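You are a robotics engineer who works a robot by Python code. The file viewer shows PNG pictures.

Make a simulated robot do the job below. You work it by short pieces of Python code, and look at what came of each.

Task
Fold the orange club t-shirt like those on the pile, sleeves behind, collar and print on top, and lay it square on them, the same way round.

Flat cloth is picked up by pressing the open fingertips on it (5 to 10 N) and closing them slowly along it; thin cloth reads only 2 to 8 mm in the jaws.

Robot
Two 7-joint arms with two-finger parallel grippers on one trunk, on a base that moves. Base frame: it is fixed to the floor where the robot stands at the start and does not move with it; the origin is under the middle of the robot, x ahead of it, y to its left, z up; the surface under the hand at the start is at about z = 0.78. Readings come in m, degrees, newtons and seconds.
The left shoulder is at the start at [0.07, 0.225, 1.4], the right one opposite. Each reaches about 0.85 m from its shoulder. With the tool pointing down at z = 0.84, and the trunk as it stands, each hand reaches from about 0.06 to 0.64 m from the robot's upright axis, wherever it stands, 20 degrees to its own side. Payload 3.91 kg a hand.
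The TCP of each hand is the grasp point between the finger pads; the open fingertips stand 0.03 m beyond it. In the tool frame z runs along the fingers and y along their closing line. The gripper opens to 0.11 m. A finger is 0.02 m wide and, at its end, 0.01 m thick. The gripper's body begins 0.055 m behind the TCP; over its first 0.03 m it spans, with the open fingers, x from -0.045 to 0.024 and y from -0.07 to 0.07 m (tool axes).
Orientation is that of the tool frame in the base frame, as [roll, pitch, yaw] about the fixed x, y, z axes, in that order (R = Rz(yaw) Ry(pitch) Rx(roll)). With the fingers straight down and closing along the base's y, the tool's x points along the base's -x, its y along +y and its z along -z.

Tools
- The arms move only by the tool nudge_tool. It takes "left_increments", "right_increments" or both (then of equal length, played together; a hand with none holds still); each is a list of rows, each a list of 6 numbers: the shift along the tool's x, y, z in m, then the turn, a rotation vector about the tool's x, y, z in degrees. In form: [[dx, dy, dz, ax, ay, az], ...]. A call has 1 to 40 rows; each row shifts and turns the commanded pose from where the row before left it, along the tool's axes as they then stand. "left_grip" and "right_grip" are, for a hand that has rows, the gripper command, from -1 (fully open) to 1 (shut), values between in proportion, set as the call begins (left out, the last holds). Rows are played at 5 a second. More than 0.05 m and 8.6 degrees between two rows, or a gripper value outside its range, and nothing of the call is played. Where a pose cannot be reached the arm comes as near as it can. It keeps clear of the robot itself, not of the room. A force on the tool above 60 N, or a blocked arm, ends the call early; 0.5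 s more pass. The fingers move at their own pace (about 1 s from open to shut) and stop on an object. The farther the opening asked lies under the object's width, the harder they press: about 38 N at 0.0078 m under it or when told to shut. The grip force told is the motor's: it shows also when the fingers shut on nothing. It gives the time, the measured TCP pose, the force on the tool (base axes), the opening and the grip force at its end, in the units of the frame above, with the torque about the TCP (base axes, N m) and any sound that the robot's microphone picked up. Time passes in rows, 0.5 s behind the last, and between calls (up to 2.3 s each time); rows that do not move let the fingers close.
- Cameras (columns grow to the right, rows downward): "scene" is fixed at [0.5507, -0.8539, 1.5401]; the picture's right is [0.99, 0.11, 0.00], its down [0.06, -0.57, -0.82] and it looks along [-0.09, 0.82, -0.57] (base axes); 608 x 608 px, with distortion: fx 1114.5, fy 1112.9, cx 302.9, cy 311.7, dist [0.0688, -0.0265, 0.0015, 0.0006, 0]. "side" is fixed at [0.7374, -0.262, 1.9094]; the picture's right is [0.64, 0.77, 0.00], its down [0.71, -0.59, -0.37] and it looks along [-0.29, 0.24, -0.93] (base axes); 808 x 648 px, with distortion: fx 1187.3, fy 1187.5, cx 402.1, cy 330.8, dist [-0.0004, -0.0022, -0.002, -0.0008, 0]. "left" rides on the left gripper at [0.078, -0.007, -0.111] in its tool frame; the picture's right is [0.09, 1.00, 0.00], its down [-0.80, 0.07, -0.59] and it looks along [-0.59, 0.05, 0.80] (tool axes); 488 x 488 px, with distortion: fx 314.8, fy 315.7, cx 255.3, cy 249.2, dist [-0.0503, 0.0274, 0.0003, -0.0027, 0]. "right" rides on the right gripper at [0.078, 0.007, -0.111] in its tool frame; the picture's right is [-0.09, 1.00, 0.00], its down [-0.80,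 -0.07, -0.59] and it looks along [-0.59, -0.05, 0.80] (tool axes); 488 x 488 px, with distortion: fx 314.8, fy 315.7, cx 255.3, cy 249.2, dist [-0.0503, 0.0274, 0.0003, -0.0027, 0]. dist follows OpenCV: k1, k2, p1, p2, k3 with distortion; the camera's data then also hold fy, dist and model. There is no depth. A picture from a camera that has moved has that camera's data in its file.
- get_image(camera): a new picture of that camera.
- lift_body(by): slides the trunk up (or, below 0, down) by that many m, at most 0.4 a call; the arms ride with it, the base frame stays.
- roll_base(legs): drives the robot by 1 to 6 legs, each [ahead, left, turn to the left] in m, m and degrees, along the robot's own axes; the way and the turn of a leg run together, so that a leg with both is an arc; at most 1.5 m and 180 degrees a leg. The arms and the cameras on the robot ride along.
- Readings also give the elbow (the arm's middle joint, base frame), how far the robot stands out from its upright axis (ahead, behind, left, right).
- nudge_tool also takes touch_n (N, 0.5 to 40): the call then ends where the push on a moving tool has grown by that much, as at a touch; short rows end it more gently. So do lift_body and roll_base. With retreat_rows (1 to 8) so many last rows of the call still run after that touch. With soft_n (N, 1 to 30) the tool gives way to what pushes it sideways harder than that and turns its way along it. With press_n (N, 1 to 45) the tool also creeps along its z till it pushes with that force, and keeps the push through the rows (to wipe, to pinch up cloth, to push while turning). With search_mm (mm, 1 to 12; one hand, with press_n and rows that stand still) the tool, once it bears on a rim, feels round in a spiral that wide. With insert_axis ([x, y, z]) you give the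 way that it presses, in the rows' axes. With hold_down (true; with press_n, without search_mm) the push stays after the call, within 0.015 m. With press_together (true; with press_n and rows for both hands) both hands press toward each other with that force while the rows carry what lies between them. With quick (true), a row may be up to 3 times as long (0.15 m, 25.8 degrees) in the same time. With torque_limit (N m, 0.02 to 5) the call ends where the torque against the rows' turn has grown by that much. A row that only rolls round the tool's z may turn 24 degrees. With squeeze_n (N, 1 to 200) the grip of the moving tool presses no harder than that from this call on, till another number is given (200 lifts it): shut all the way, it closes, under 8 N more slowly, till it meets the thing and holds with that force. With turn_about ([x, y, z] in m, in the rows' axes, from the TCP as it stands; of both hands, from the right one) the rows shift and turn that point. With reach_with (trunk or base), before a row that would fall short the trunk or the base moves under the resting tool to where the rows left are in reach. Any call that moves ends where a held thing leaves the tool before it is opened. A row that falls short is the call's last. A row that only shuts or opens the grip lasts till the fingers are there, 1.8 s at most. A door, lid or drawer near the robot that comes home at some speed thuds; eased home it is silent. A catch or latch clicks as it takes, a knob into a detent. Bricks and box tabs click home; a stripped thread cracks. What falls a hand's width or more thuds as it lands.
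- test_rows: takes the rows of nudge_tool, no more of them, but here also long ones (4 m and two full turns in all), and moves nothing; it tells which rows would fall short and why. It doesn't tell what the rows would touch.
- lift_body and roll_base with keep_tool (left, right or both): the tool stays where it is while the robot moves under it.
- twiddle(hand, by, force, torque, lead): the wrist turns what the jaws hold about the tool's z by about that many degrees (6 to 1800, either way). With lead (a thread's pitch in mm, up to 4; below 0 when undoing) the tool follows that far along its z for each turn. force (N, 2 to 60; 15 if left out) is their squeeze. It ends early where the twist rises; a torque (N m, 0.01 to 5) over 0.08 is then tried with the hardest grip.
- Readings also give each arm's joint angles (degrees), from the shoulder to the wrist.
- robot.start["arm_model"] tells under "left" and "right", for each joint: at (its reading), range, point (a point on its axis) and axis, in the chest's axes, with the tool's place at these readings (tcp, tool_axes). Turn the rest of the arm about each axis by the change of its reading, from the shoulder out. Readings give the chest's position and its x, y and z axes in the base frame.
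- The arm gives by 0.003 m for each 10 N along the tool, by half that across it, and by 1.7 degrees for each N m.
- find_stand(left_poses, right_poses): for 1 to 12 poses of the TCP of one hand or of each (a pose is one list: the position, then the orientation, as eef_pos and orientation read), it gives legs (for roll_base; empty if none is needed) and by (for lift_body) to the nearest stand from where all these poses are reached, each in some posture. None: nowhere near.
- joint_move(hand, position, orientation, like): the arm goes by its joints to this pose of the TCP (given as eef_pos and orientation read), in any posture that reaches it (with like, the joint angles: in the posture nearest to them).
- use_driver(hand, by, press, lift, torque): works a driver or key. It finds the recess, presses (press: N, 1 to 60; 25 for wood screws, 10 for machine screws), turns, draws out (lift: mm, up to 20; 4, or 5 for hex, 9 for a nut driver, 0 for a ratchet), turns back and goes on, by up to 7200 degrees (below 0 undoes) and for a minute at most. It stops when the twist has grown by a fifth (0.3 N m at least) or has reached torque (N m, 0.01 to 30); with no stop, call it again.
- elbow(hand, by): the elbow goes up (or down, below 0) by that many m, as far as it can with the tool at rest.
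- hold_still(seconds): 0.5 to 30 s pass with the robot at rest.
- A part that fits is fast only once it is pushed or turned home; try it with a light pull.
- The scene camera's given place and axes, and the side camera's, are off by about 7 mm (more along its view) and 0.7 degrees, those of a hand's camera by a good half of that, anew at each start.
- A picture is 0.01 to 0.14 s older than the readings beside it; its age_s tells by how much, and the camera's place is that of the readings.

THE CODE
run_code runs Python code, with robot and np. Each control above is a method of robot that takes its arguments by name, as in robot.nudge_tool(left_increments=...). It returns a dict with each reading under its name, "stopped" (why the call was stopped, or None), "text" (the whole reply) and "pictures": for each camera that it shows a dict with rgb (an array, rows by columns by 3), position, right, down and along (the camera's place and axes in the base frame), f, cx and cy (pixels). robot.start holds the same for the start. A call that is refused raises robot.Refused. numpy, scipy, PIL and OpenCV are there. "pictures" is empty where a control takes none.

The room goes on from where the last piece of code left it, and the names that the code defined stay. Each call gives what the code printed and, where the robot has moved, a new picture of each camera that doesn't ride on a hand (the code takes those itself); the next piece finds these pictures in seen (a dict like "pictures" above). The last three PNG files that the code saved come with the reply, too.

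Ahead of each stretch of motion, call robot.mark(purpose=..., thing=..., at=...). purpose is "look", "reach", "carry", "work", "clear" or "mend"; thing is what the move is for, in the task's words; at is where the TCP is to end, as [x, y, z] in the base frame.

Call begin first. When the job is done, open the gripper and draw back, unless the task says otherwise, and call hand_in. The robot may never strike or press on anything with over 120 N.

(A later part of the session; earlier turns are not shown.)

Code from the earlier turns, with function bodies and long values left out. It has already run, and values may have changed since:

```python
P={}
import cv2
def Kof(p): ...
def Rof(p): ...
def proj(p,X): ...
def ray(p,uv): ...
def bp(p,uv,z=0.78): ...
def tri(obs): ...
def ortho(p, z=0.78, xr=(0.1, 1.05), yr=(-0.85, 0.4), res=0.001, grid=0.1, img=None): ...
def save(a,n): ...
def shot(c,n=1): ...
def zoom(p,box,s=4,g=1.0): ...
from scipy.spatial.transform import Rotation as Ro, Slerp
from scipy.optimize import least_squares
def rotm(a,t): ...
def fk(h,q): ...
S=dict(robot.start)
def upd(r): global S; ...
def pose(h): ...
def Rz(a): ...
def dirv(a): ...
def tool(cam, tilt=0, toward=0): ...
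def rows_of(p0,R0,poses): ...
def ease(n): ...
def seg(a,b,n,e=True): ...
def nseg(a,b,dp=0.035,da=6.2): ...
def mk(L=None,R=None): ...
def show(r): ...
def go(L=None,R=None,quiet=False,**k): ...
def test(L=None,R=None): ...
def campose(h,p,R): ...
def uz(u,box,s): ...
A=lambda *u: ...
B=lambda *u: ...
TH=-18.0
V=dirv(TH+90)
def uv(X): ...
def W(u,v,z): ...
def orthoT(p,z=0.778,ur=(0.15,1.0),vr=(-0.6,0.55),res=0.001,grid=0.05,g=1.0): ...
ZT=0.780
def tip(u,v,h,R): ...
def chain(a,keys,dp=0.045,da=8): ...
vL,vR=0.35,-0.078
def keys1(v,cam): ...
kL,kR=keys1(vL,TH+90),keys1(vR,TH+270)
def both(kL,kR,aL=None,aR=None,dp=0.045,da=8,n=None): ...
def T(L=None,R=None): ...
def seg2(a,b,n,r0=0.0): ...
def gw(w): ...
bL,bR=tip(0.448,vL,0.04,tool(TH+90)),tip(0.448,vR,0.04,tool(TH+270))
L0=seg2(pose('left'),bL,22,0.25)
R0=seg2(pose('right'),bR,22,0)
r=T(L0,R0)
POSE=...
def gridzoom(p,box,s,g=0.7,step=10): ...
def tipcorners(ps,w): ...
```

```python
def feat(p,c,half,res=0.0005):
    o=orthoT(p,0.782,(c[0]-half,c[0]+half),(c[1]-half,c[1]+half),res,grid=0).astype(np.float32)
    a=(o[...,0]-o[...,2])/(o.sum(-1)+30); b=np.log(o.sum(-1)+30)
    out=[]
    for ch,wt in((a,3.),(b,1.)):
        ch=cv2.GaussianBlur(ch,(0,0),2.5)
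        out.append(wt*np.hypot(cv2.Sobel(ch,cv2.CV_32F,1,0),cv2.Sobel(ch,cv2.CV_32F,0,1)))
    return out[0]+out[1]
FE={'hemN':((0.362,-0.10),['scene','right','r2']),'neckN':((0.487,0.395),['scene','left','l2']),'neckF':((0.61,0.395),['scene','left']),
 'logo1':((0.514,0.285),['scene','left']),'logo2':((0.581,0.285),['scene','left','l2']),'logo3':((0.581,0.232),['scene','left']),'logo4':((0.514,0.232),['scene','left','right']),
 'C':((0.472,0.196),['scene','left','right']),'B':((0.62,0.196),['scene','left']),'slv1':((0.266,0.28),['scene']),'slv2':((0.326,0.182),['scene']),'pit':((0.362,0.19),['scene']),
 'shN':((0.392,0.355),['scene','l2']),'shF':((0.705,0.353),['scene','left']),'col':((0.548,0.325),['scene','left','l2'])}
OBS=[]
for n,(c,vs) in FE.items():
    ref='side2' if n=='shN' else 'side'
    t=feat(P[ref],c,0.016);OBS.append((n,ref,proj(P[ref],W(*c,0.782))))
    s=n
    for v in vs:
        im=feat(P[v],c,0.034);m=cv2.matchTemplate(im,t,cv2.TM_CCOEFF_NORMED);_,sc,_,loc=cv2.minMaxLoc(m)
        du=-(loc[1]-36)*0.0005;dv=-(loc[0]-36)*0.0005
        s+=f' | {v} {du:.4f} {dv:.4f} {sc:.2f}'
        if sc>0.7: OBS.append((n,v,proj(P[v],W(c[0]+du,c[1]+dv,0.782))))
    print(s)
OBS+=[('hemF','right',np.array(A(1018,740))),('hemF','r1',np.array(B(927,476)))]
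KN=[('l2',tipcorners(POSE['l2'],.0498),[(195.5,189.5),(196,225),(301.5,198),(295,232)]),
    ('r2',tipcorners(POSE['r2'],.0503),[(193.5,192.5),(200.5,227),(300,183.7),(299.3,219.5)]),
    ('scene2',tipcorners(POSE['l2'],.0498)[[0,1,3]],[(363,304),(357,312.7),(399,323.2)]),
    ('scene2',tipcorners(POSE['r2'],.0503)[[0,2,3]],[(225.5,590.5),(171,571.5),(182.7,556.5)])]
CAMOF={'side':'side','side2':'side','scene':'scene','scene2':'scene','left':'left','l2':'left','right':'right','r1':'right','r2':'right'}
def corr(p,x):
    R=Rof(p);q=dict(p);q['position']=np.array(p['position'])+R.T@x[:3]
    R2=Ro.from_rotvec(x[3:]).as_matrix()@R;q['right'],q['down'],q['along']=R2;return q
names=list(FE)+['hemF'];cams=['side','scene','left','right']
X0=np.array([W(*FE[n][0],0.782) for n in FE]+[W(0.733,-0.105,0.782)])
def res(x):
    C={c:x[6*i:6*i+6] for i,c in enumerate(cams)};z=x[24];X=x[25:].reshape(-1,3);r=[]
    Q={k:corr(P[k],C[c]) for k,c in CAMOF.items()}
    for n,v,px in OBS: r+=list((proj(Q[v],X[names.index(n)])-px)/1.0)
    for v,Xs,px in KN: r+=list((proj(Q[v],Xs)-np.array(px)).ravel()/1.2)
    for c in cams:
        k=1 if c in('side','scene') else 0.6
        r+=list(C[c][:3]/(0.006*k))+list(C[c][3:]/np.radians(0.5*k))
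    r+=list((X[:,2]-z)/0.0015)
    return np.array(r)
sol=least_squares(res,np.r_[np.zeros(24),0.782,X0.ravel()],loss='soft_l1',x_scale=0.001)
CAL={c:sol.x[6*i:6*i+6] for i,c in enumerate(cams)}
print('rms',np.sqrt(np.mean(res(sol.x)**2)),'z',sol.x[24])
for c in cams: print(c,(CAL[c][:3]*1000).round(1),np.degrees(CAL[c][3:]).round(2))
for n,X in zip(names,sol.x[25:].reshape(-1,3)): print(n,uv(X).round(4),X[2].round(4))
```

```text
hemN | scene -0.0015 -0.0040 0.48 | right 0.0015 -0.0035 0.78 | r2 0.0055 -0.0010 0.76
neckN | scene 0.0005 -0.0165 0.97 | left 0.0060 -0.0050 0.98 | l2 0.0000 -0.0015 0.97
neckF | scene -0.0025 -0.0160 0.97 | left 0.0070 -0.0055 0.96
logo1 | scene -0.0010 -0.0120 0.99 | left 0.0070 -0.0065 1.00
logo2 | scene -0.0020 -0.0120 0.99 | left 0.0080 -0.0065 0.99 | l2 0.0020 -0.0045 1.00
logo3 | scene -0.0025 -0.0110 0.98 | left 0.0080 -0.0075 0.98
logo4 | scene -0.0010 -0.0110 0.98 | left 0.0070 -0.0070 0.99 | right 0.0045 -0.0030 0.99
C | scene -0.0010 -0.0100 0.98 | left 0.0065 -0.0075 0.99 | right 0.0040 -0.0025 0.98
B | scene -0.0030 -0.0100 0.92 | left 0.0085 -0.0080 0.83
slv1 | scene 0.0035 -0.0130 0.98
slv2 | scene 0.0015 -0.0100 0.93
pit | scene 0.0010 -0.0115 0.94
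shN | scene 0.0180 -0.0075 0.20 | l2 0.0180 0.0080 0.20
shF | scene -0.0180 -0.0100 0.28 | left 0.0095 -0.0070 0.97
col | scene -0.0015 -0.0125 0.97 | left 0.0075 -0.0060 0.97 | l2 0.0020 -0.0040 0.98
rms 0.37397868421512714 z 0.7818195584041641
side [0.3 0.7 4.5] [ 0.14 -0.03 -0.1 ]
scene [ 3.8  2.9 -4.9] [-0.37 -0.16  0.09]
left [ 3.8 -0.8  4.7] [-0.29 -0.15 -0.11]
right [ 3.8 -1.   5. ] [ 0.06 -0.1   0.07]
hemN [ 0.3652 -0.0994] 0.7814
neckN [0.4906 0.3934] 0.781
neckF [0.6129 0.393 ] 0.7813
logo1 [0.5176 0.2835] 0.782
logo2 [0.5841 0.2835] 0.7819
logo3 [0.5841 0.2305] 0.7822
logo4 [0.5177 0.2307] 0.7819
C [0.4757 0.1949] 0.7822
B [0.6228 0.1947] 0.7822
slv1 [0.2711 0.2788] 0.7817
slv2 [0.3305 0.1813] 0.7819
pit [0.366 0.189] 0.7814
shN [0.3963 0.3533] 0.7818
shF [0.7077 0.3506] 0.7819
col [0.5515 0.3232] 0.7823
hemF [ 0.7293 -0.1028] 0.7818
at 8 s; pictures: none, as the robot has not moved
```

```python
Q={k:corr(P[k],CAL[c]) for k,c in CAMOF.items()}
def snap(c,n=2): return corr(shot(c,n),CAL[c])
for n,a_,b_ in [('B corner',A(778,537),B(846,329)),('near sh top',A(15,248),B(420,215)),('near sh bot',A(120,118),B(438,152)),('near fold top',A(885,497),B(905,286)),('collar low',A(262,600),B(548,430))]:
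    X,e=tri([(Q['right'],a_),(Q['r1'],b_)]);print(n,uv(X).round(4),X[2].round(4))
save(orthoT(Q['r1'],0.833,(0.5,0.9),(-0.5,-0.05),0.0005),'a.png')
save(np.hstack([orthoT(Q['l2'],0.782,(0.25,0.65),(0.15,0.5),0.0005),orthoT(Q['r2'],0.782,(0.25,0.65),(-0.2,0.15),0.0005)]),'b.png')
```

```text
B corner [ 0.622  -0.1722] 0.8341
near sh top [ 0.5782 -0.3478] 0.8337
near sh bot [ 0.5675 -0.3505] 0.7838
near fold top [ 0.6067 -0.1479] 0.8276
collar low [ 0.6725 -0.3057] 0.8361
at 8 s; pictures: a.png, b.png
```

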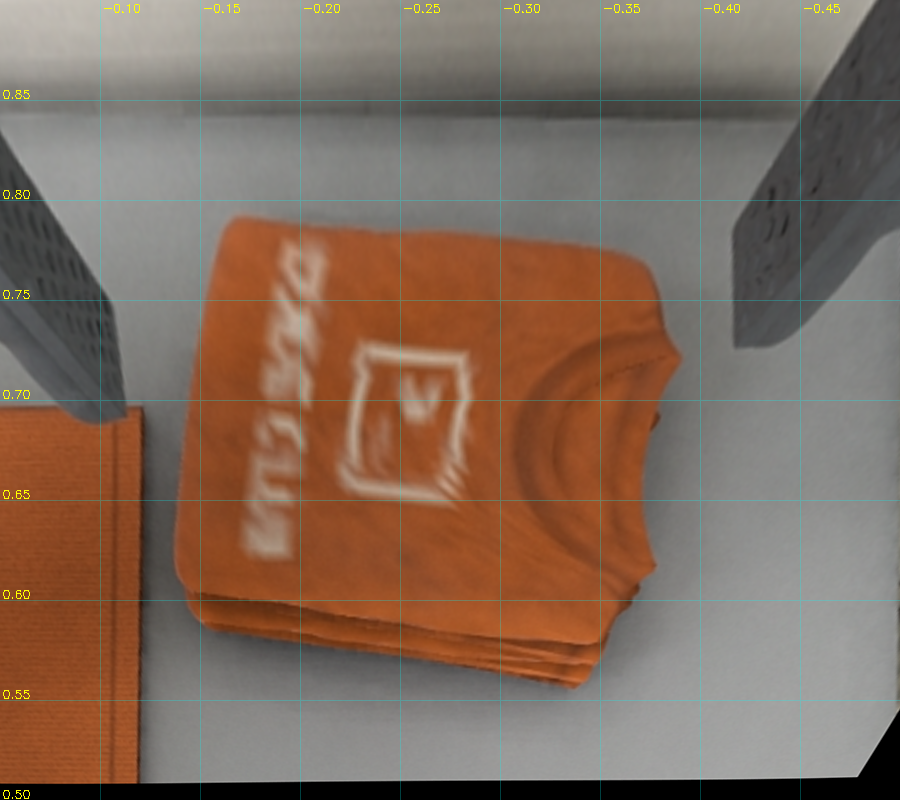

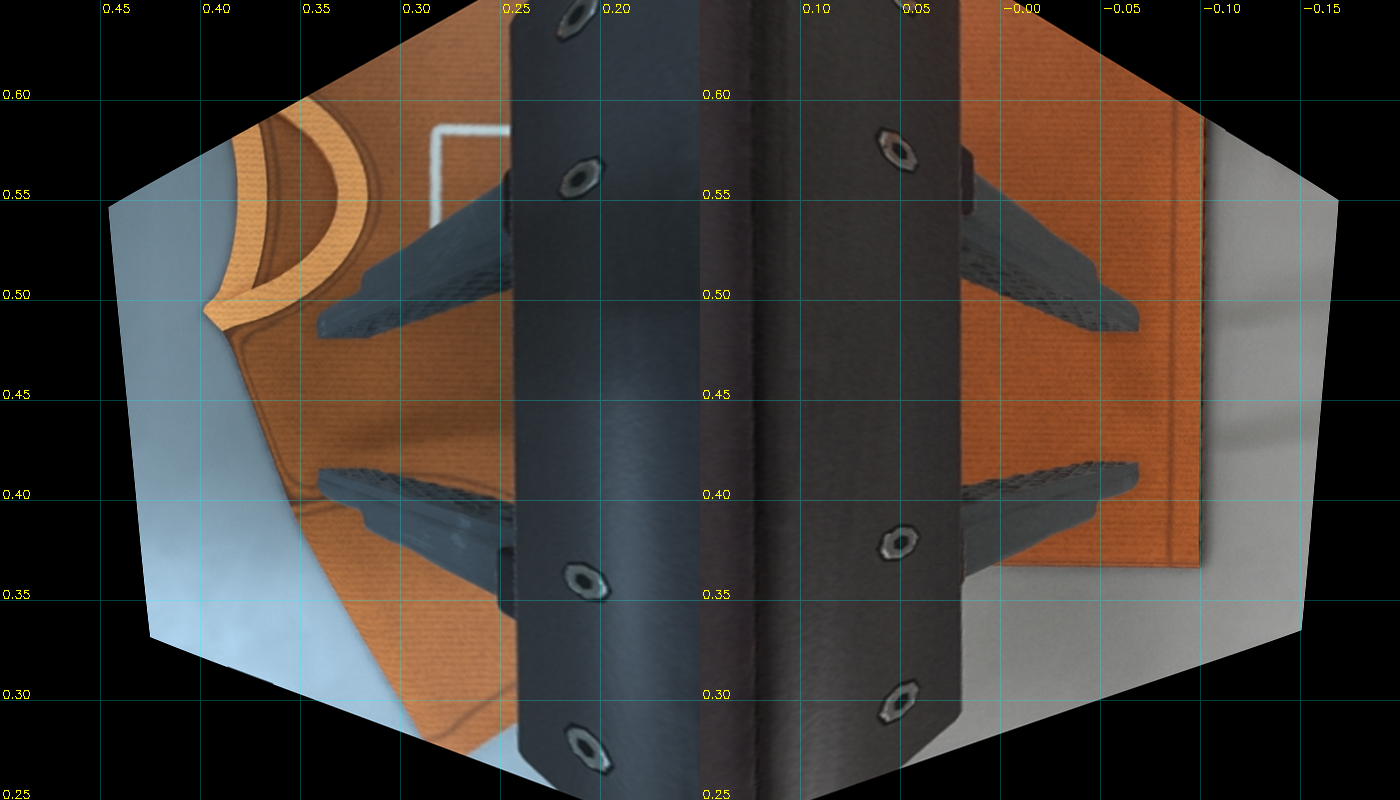

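```python
bL,bR=tip(0.453,0.348,0.007,tool(TH+90)),tip(0.450,-0.078,0.007,tool(TH+270))
go(seg(pose('left'),bL,3),seg(pose('right'),bR,3),quiet=True)
print(S['left_contact_force'],S['right_contact_force'],S['left_eef_pos'],S['right_eef_pos'])
Z=lambda n:[[0.]*6]*n
r=upd(robot.nudge_tool(left_increments=Z(5),right_increments=Z(5),press_n=7));show(r)
def hands(name='a.png',s=1.6,h=488):
    global HL,HR
    HL,HR=snap('left'),snap('right')
    save(np.hstack([zoom(HL,(0,0,488,h),s,0.85),zoom(HR,(0,0,488,h),s,0.85)]),name)
hands(h=340)
```

```text
[-1.2, 1.6, -0.3] [-1.1, 0.6, 0.6] [0.5383, 0.1905, 0.8171] [0.4035, -0.213, 0.8167]
stopped: None
time: 10.1
left_eef_pos: [0.5385, 0.1914, 0.8121]
left_orientation: [179.8, 0.3, 71.8]
left_contact_force: [-1.9, 4.8, 7.4]
left_mean force: [-1.04, 3.72, 3.9]
left_torque: [-0.51, 0.06, 0.26]
left_grip_width: 0.0498
left_gripper_force: 0.1
left_joint angles: [35.9, 13.0, -33.2, 38.6, -51.6, -52.6, -40.7]
left_elbow: [0.256, 0.282, 1.171]
right_eef_pos: [0.4042, -0.2136, 0.8125]
right_orientation: [179.8, 0.1, -107.9]
right_contact_force: [0.7, -0.6, 7.7]
right_mean force: [0.49, -0.55, 3.26]
right_torque: [0.01, 0.29, 0.04]
right_grip_width: 0.0503
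right_gripper_force: 0.0
right_joint angles: [67.4, 34.2, -123.8, 81.0, -41.2, -11.8, 65.2]
right_elbow: [0.303, -0.38, 1.291]
left joints allow a turn about the tool's z of: [210.0, -220.0]
right joints allow a turn about the tool's z of: [280.0, -250.0]
robot x, y, heading: [-0.0002, 0.0006, -0.2]
chest position: [0.004, -0.0003, 1.3999]
at 10 s; pictures: scene, side, a.png
```

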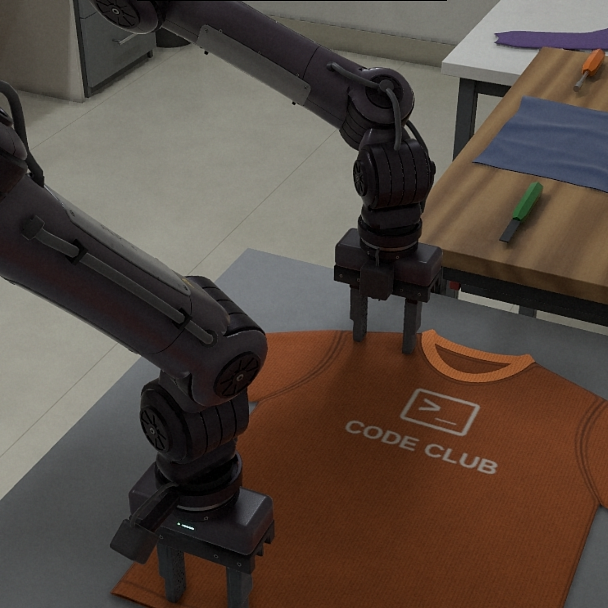

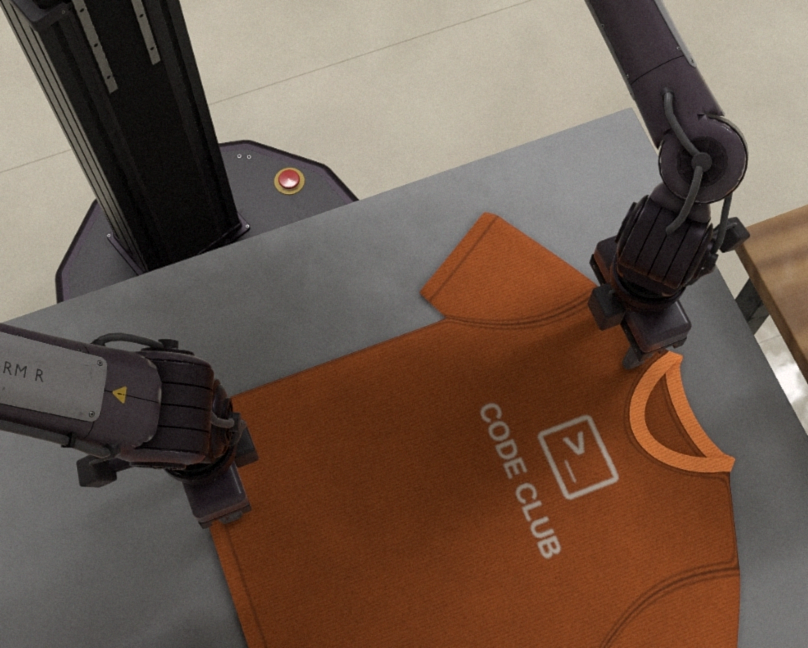

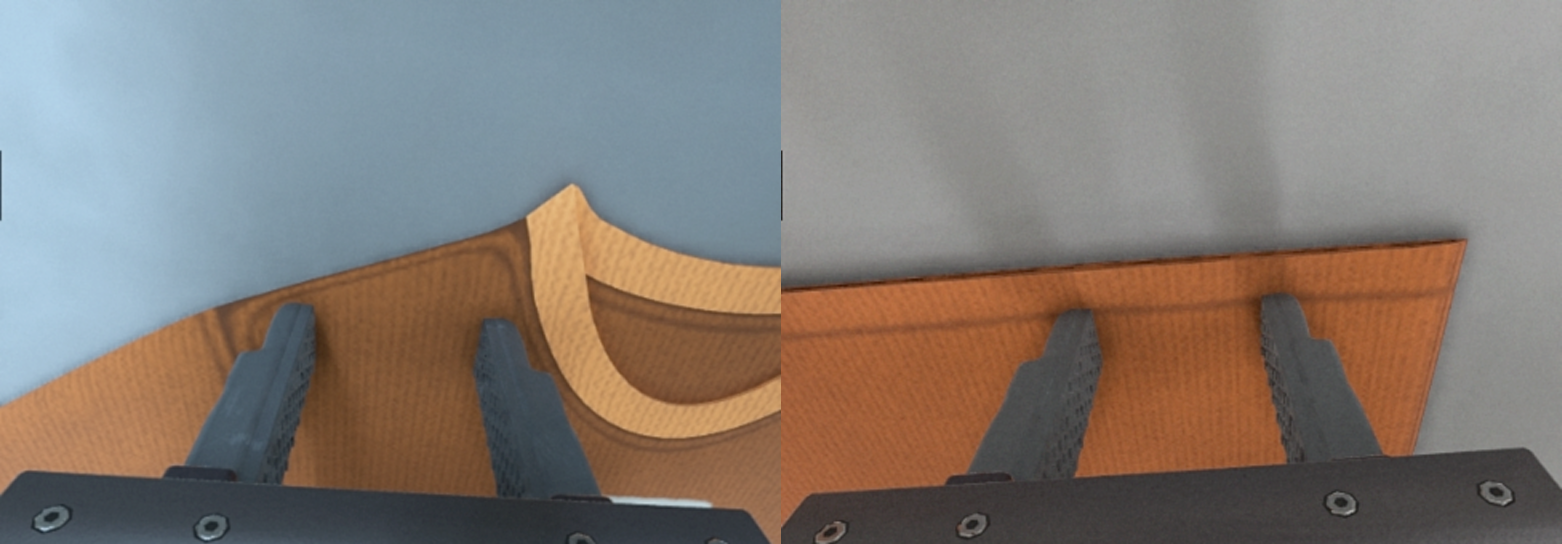

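```python
r=upd(robot.nudge_tool(left_increments=Z(8),right_increments=Z(8),press_n=7,left_grip=1,right_grip=1,squeeze_n=7));show(r)
hands(h=340)
```

```text
stopped: None
time: 16.5
left_eef_pos: [0.5402, 0.1907, 0.8121]
left_orientation: [179.7, 0.1, 71.6]
left_contact_force: [-0.8, 0.2, 7.3]
left_mean force: [-0.86, 0.31, 7.28]
left_torque: [-0.27, -0.06, 0.17]
left_grip_width: 0.0063
left_gripper_force: 4.7
left_joint angles: [36.1, 12.9, -33.5, 38.3, -51.3, -52.4, -41.0]
left_elbow: [0.257, 0.281, 1.172]
right_eef_pos: [0.4039, -0.2131, 0.8125]
right_orientation: [179.9, 0.5, -107.9]
right_contact_force: [0.3, 1.0, 7.0]
right_mean force: [0.3, 1.06, 6.96]
right_torque: [-0.12, 0.3, 0.1]
right_grip_width: 0.0038
right_gripper_force: 9.6
right_joint angles: [67.2, 34.5, -123.5, 81.3, -40.9, -12.0, 65.0]
right_elbow: [0.302, -0.381, 1.29]
left joints allow a turn about the tool's z of: [210.0, -220.0]
right joints allow a turn about the tool's z of: [280.0, -250.0]
robot x, y, heading: [-0.0002, 0.0006, -0.2]
chest position: [0.004, -0.0005, 1.3998]
at 17 s; pictures: scene, side, a.png
```

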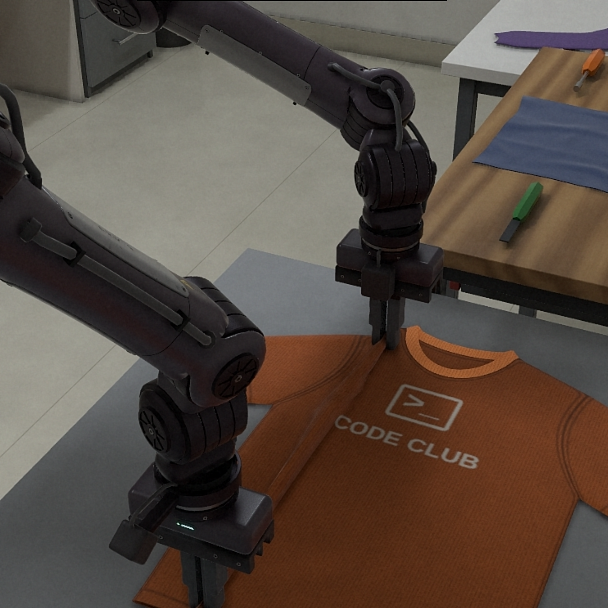

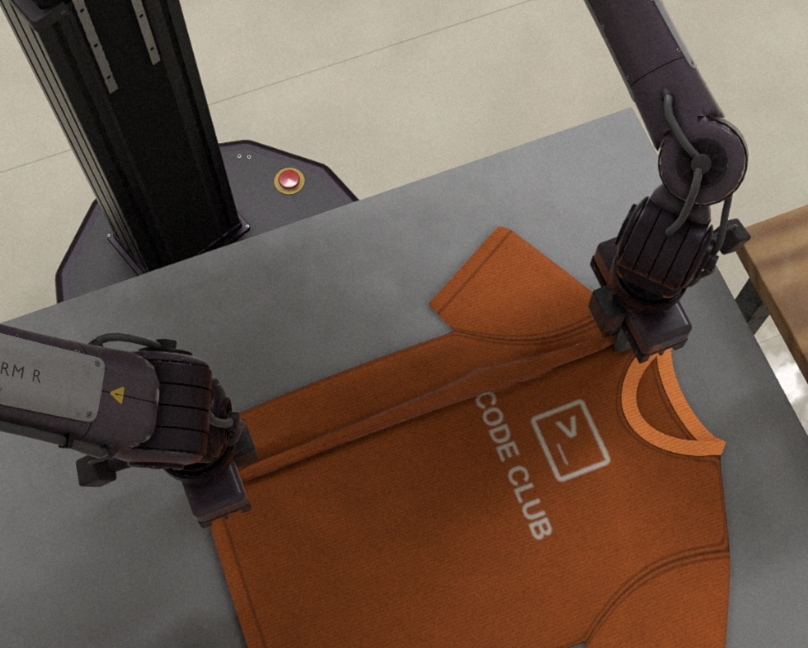

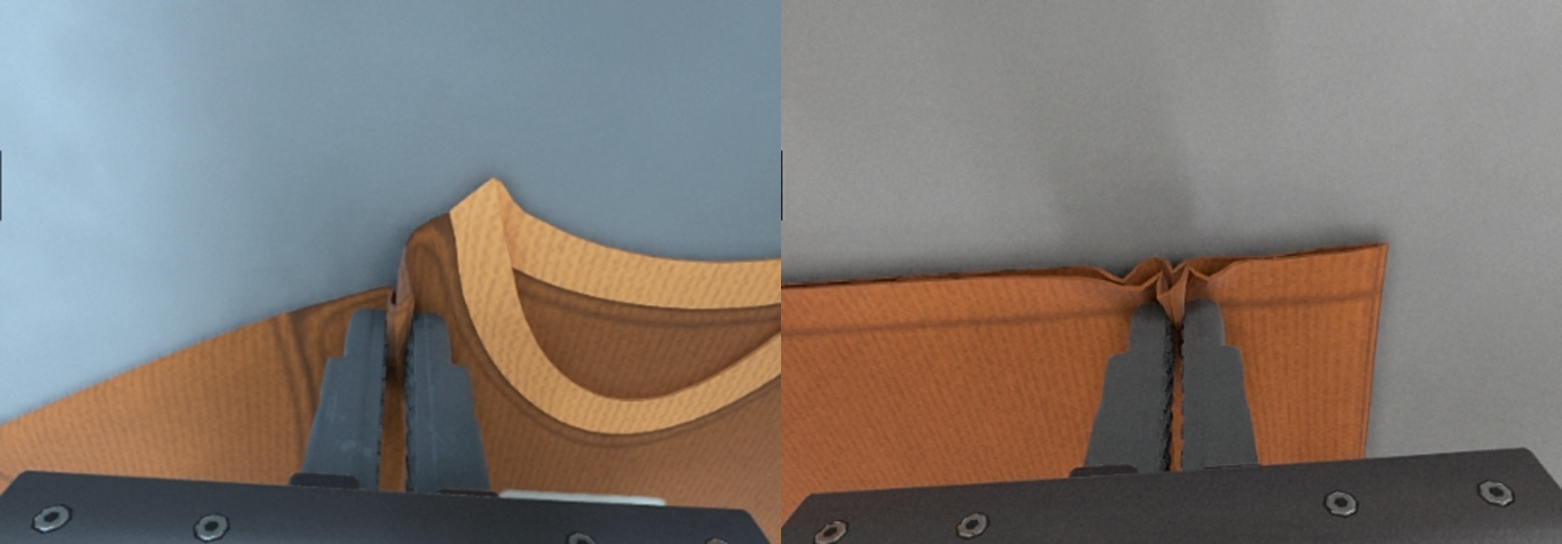

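```python
HL,HR=snap('left',6),snap('right',6)
save(np.hstack([zoom(HL,(205,130,295,250),8,0.7),zoom(HR,(205,130,295,250),8,0.7)]),'a.png')
sc=snap('scene',4);sd=snap('side',4)
save(zoom(sc,(120,300,480,608),3.5,0.6),'b.png')
save(orthoT(sd,0.782,(0.2,0.85),(-0.2,0.5),0.0007,g=0.7),'c.png')
```

```text
at 17 s; pictures: a.png, b.png, c.png
```

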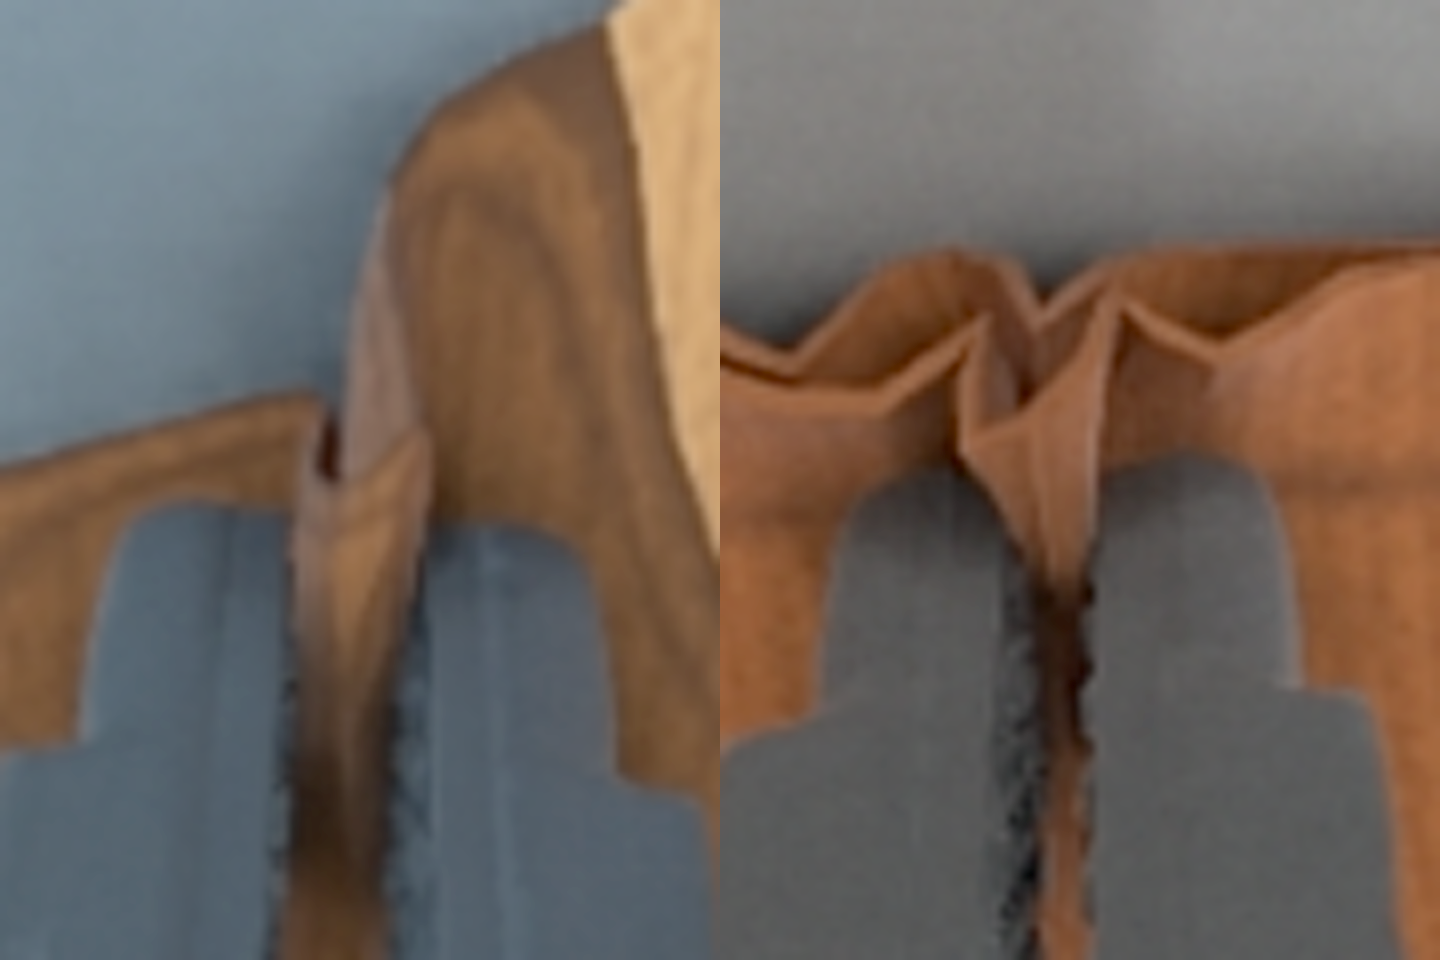

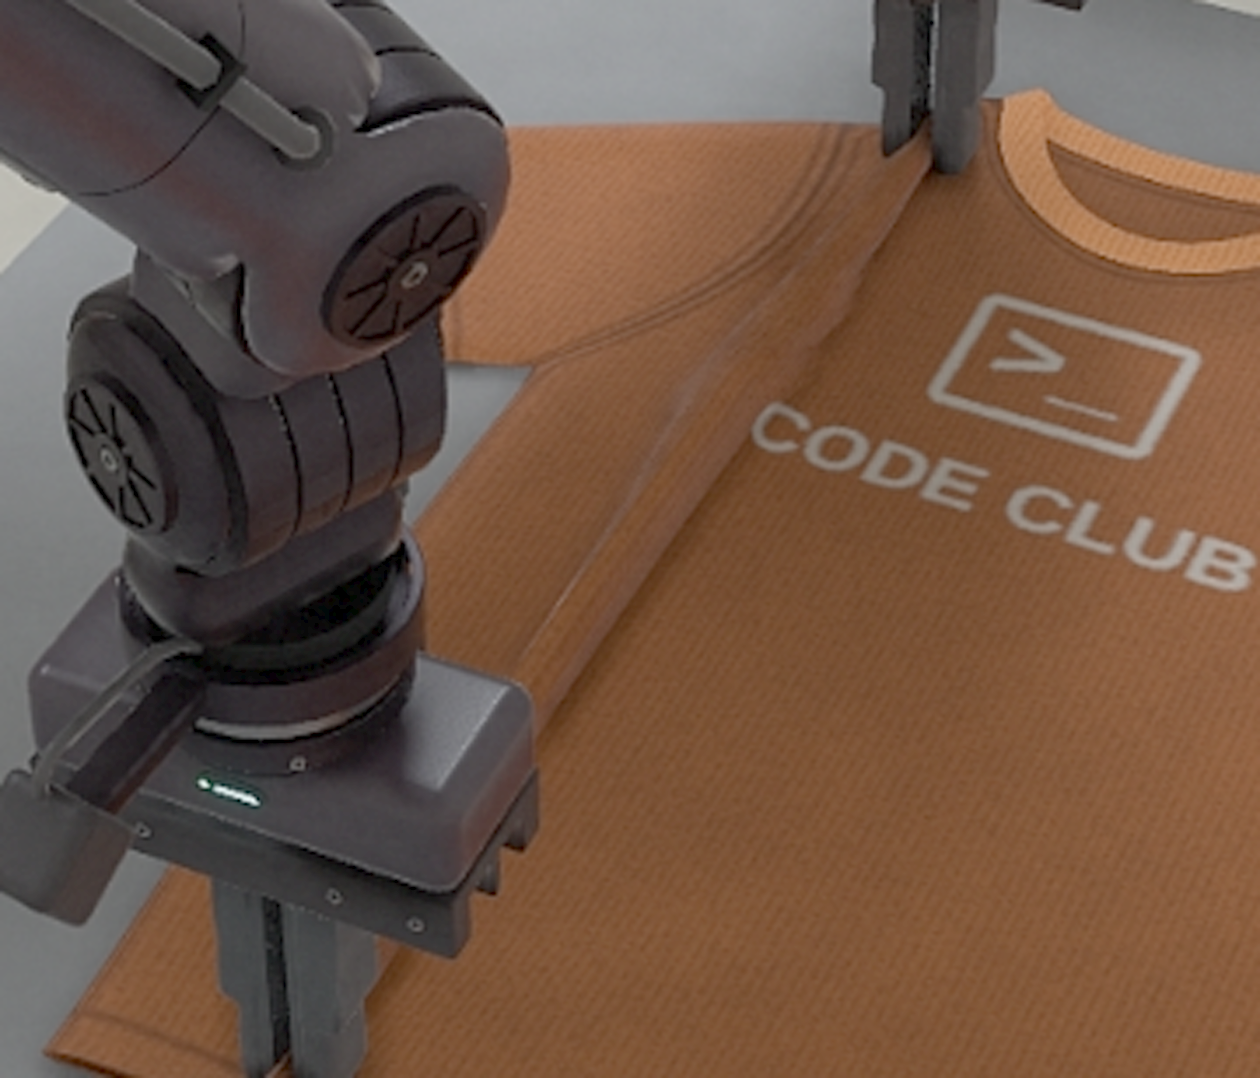

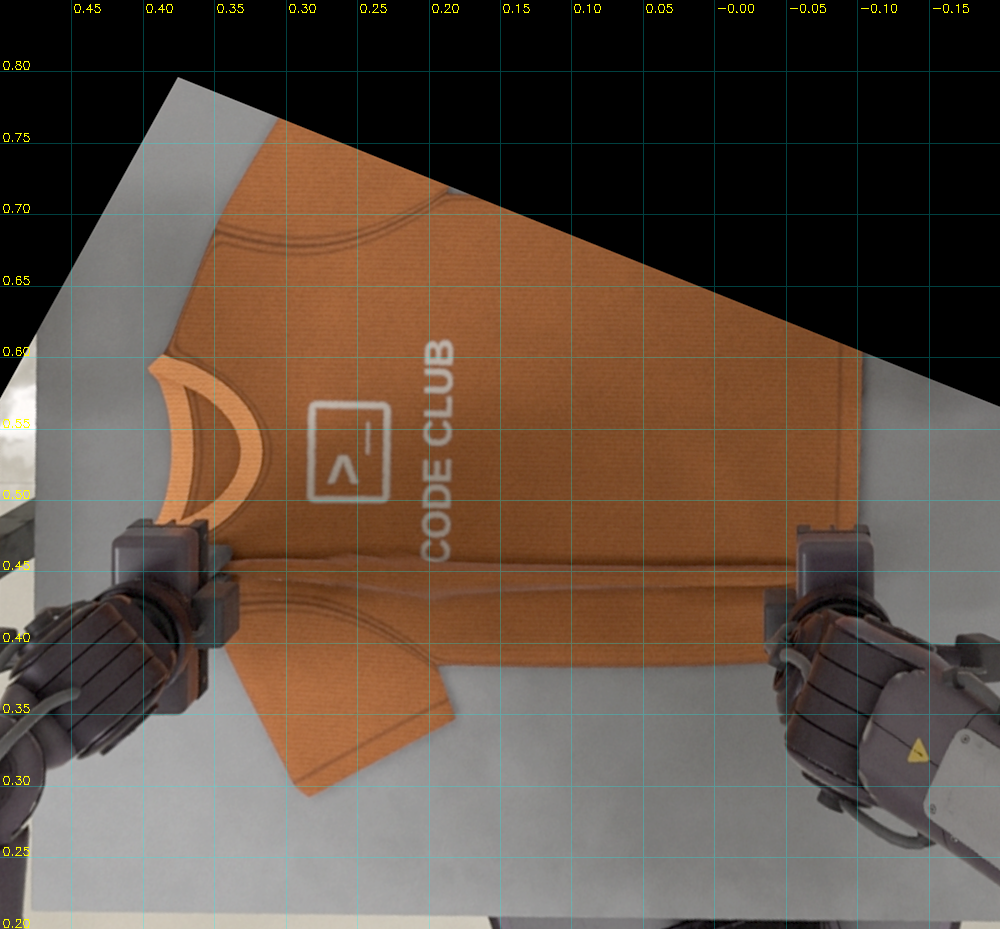

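```python
robot.mark(purpose='work',thing='orange club t-shirt: lift by the near fold line to fold the sleeves behind',at=tip(0.35,0.35,0.42,tool(TH+90))[0].tolist())
r=upd(robot.nudge_tool(left_increments=Z(2),right_increments=Z(2),left_grip=1,right_grip=1,squeeze_n=30))
print(S['left_grip_width'],S['right_grip_width'],S['left_gripper_force'],S['right_gripper_force'])
bL,bR=tip(0.445,0.350,0.09,tool(TH+90)),tip(0.442,-0.080,0.09,tool(TH+270))
go(seg(pose('left'),bL,6),seg(pose('right'),bR,6))
hands(h=340)
save(np.hstack([zoom(HL,(175,90,325,270),5,0.7),zoom(HR,(175,90,325,270),5,0.7)]),'b.png')
```

```text
0.0042 0.0031 28.9 38.7
stopped: None
time: 18.8
left_eef_pos: [0.5301, 0.1953, 0.8968]
left_orientation: [-179.7, 0.2, 71.9]
left_contact_force: [0.2, 1.0, -0.5]
left_torque: [-0.22, 0.12, -0.22]
left_grip_width: 0.0042
left_gripper_force: 28.4
left_joint angles: [33.0, 15.7, -22.2, 56.5, -77.3, -64.6, -20.7]
left_elbow: [0.244, 0.299, 1.167]
right_eef_pos: [0.3964, -0.2136, 0.8973]
right_orientation: [179.7, 0.0, -107.9]
right_contact_force: [0.7, 1.3, -0.6]
right_torque: [0.0, 0.06, 0.02]
right_grip_width: 0.0031
right_gripper_force: 38.3
right_joint angles: [77.3, 43.0, -121.3, 98.2, -51.3, -14.3, 70.6]
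right_elbow: [0.293, -0.417, 1.339]
left joints allow a turn about the tool's z of: [210.0, -330.0]
right joints allow a turn about the tool's z of: [110.0, -250.0]
robot x, y, heading: [-0.0002, 0.0006, -0.2]
chest position: [0.0058, -0.0005, 1.4003]
at 19 s; pictures: scene, side, a.png, b.png
```

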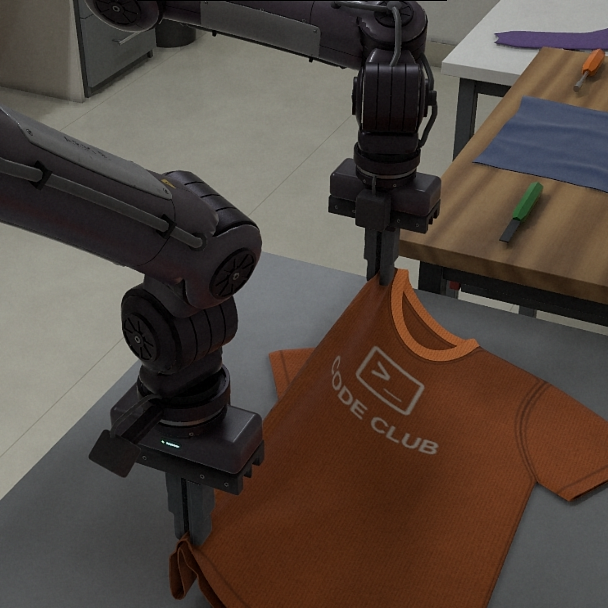

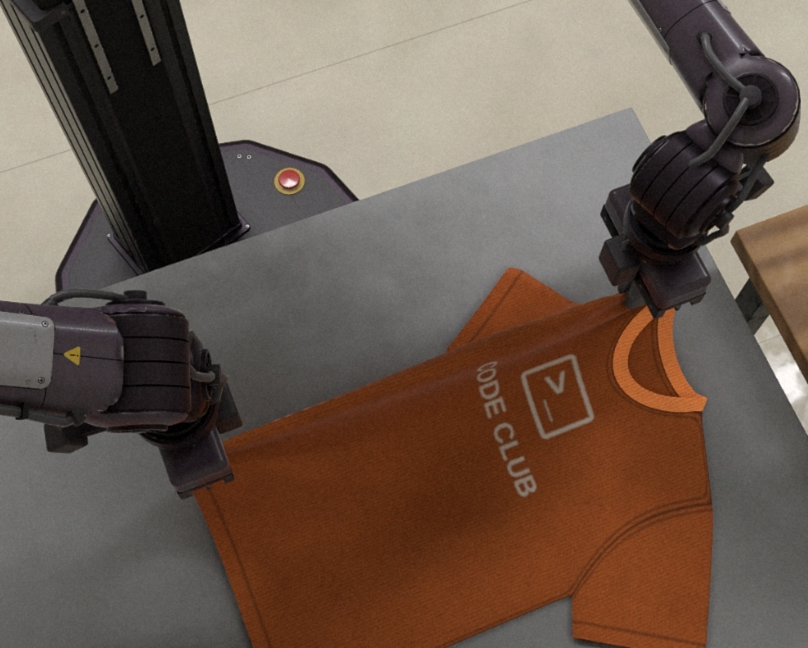

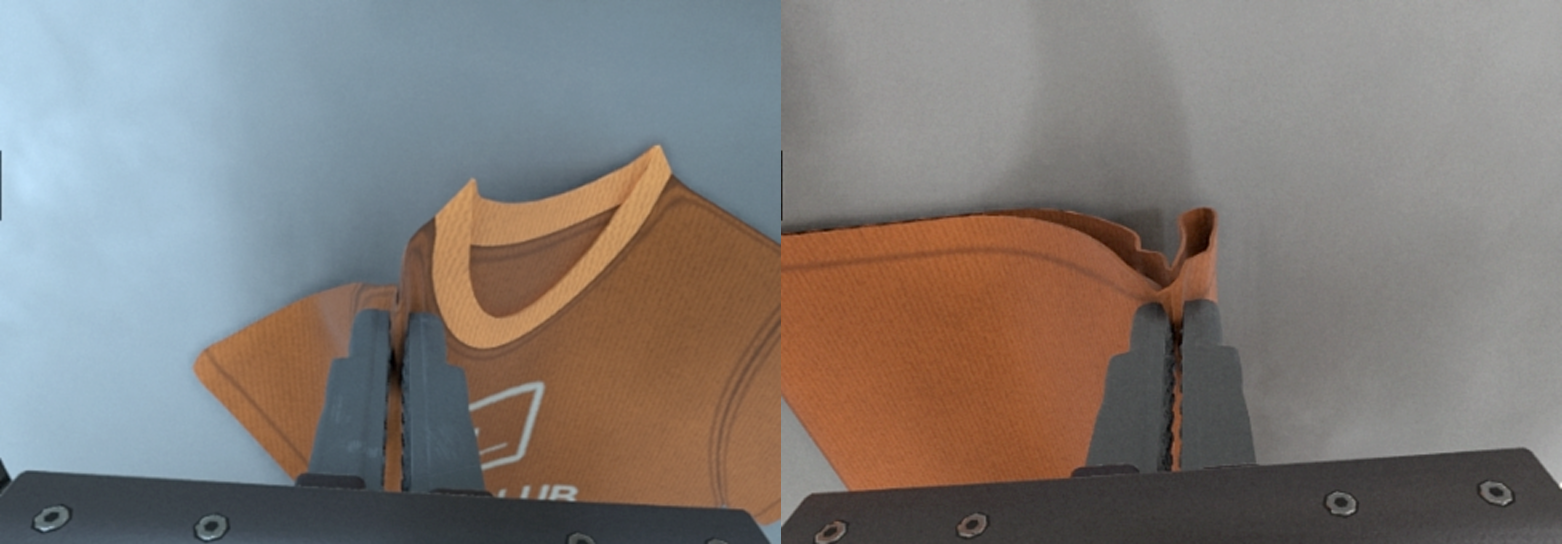

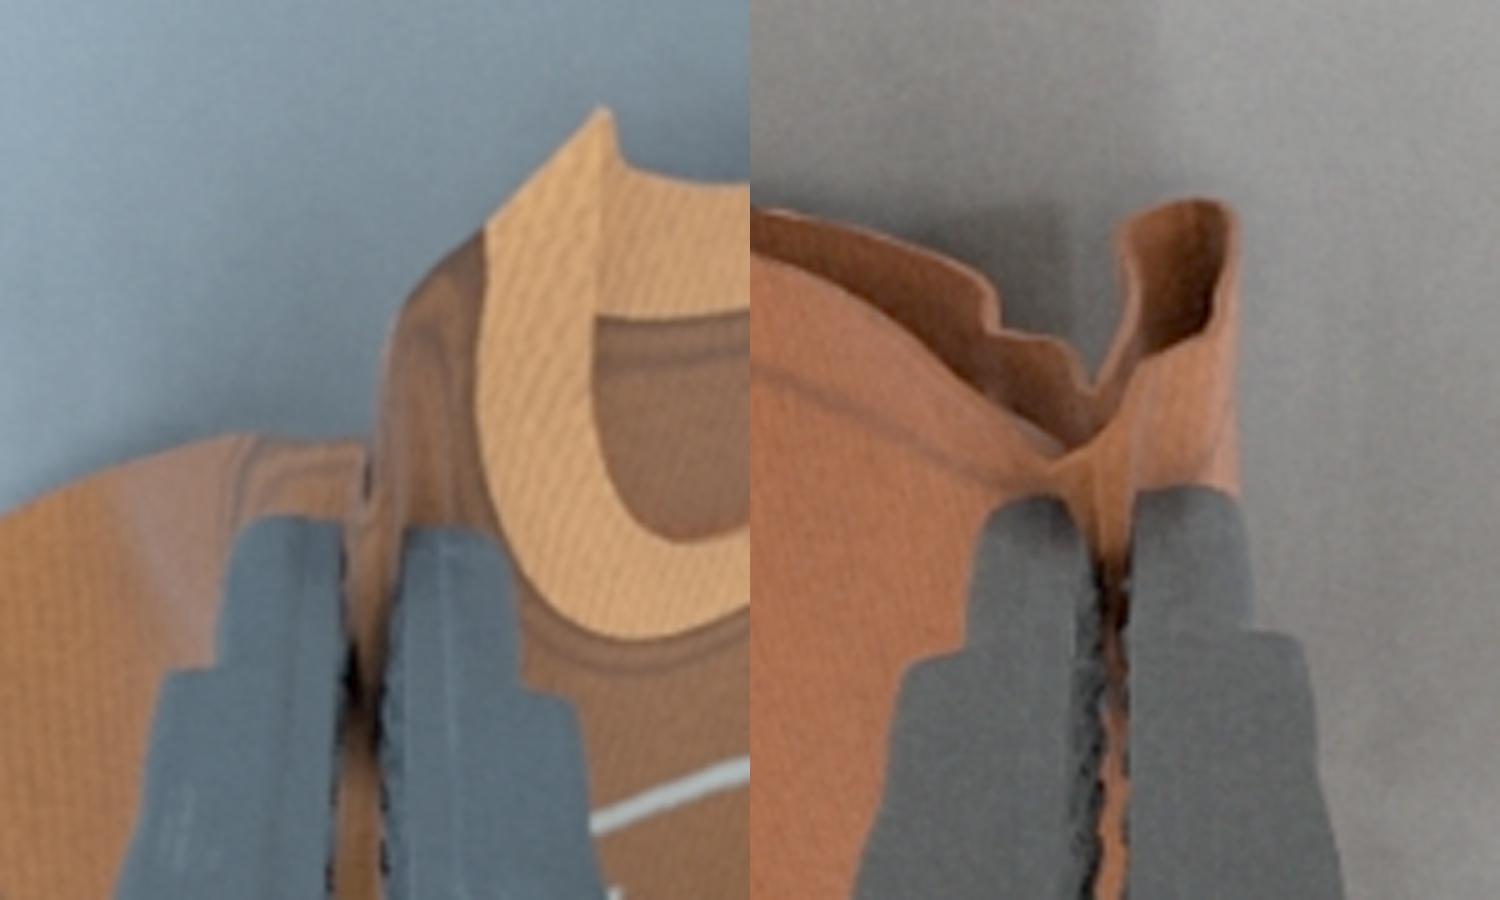

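```python
vL,vR=0.351,-0.081
bL,bR=tip(0.352,vL,0.385,tool(TH+90)),tip(0.35,vR,0.385,tool(TH+270))
L,R=seg(pose('left'),bL,16),seg(pose('right'),bR,16)
r=T(L,R)
if 'every row' in r['text']:
    go(L,R)
    hands(h=340)
```

```text
every row is in reach
stopped: None
time: 25.1
left_eef_pos: [0.4435, 0.2243, 1.1954]
left_orientation: [-179.8, 0.2, 71.9]
left_contact_force: [1.1, 0.9, -1.1]
left_torque: [-0.29, 0.31, -0.08]
left_grip_width: 0.0042
left_gripper_force: 28.0
left_joint angles: [125.6, 47.8, -122.7, 113.7, -76.1, 19.3, 43.4]
left_elbow: [0.25, 0.436, 1.516]
right_eef_pos: [0.3076, -0.1845, 1.1942]
right_orientation: [179.7, -0.1, -107.9]
right_contact_force: [0.1, 0.7, 1.2]
right_torque: [0.0, 0.2, -0.04]
right_grip_width: 0.0031
right_gripper_force: 37.8
right_joint angles: [131.6, 53.3, -118.4, 143.6, -74.6, 19.2, 104.6]
right_elbow: [0.221, -0.455, 1.521]
left joints allow a turn about the tool's z of: [220.0, -130.0]
right joints allow a turn about the tool's z of: [60.0, -270.0]
robot x, y, heading: [-0.0002, 0.0006, -0.2]
chest position: [0.0043, 0.0002, 1.4]
at 25 s; pictures: scene, side, a.png
```

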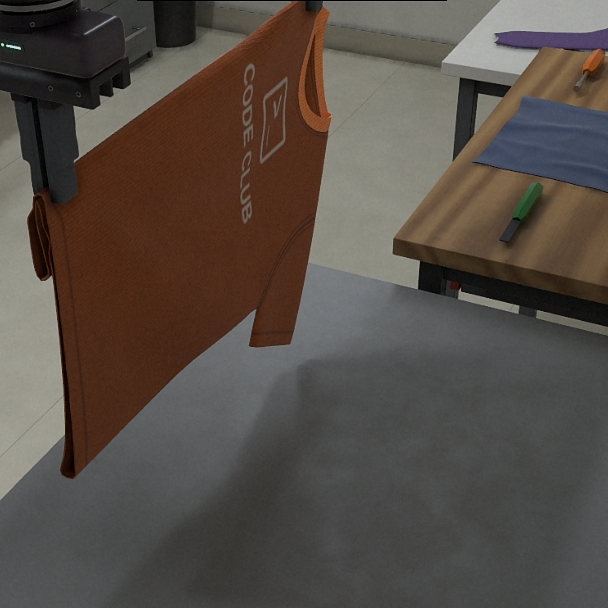

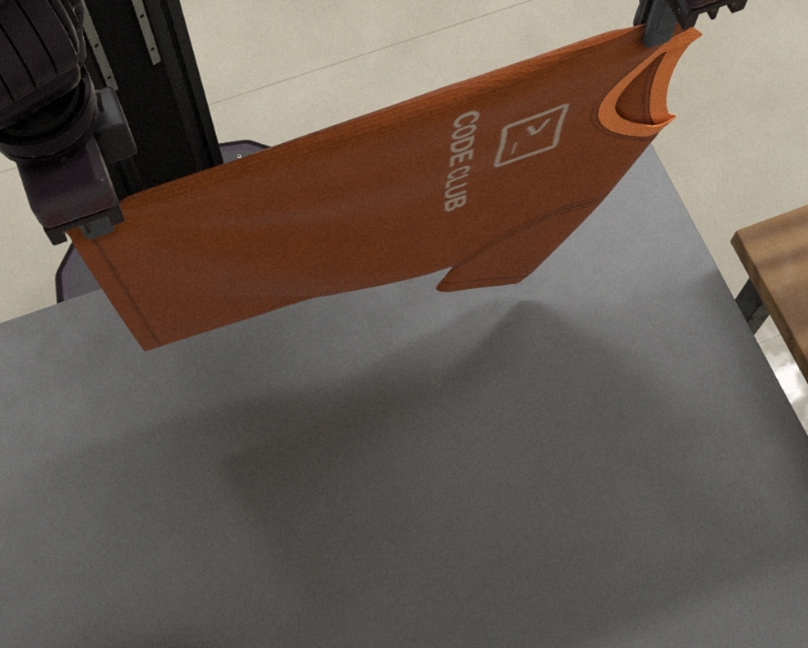

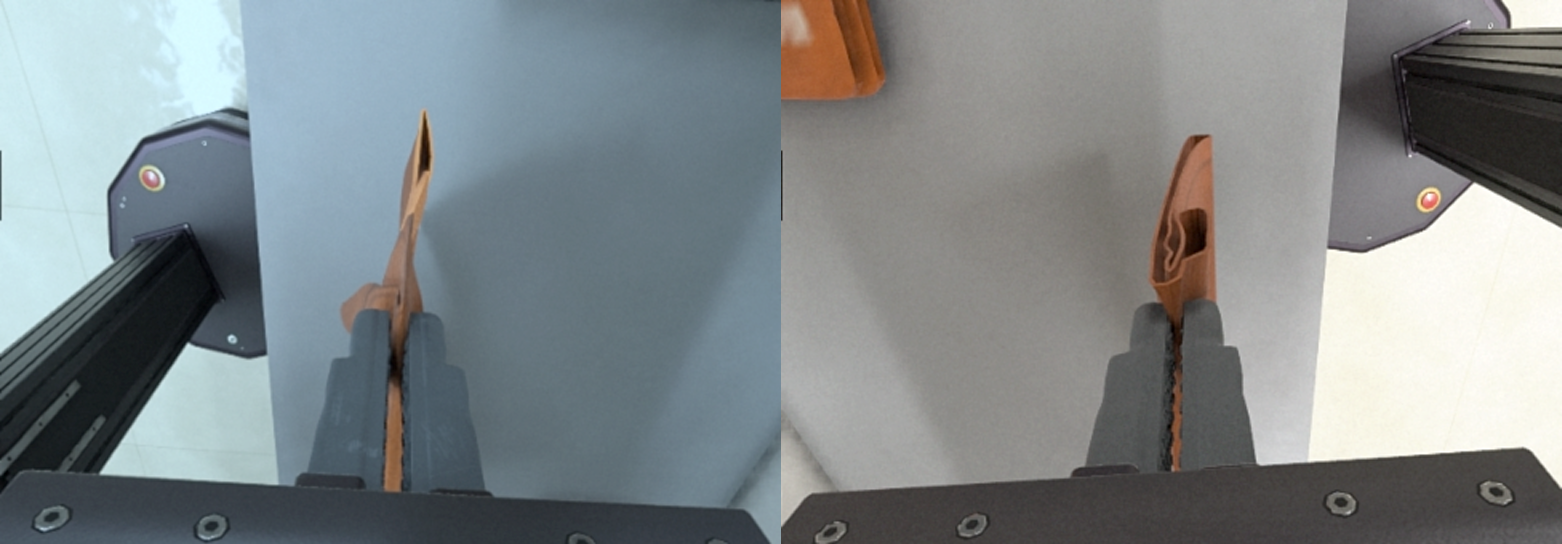

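```python
def plane(p,O,ex,ey,xr,yr,res=0.001,grid=0.05,g=0.7):
    xs=np.arange(xr[0],xr[1],res);ys=np.arange(yr[1],yr[0],-res)
    XX,YY=np.meshgrid(xs,ys);X=O+XX[...,None]*ex+YY[...,None]*ey
    u=proj(p,X).astype(np.float32)
    o=cv2.remap(p['rgb'],u[...,0],u[...,1],cv2.INTER_CUBIC);o=np.ascontiguousarray((255*(o/255.)**g).astype(np.uint8));ov=o.copy()
    gx=np.arange(np.ceil(xr[0]/grid)*grid,xr[1],grid);gy=np.arange(np.ceil(yr[0]/grid)*grid,yr[1],grid)
    for x in gx: c=int(round((x-xr[0])/res));cv2.line(ov,(c,0),(c,o.shape[0]),(0,255,255),1)
    for y in gy: r=int(round((yr[1]-y)/res));cv2.line(ov,(0,r),(o.shape[1],r),(0,255,255),1)
    o=cv2.addWeighted(o,0.75,ov,0.25,0)
    for x in gx: cv2.putText(o,f'{x:.2f}',(int(round((x-xr[0])/res))+2,12),0,0.4,(255,255,0),1)
    for y in gy: cv2.putText(o,f'{y:.2f}',(2,int(round((yr[1]-y)/res))-2),0,0.4,(255,255,0),1)
    return o
sc=snap('scene',3);sd=snap('side',3);EZ=np.array([0,0,1.])
save(np.hstack([plane(c,W(0.354,0,ZT),V,EZ,(-0.15,0.45),(-0.02,0.45),0.0008) for c in (sc,sd)]),'a.png')
for n,a_,b_ in [('hem far corner',(70,477),(146,351)),('sleeve tip',(291,344),(519,283)),('sleeve low',(250,346),(437,290)),('pit',(257,309),(451,267)),('neckF',(330,119),(676,117))]:
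    X,e=tri([(sc,a_),(sd,b_)]);print(n,uv(X).round(4),(X[2]-ZT).round(4),e)
```

```text
hem far corner [ 0.3398 -0.0948] 0.1222 [array([2.7, 1.1]), array([-1.5, -2.1])]
sleeve tip [0.3703 0.2714] 0.0261 [array([-0.3, -0.1]), array([0.2, 0.3])]
sleeve low [0.3673 0.1803] 0.0823 [array([1. , 0.4]), array([-0.6, -1. ])]
pit [0.3676 0.1942] 0.1208 [array([-0.6, -0.2]), array([0.4, 0.6])]
neckF [0.3582 0.4032] 0.242 [array([-0.1, -0.1]), array([0.1, 0.1])]
at 27 s; pictures: a.png
```

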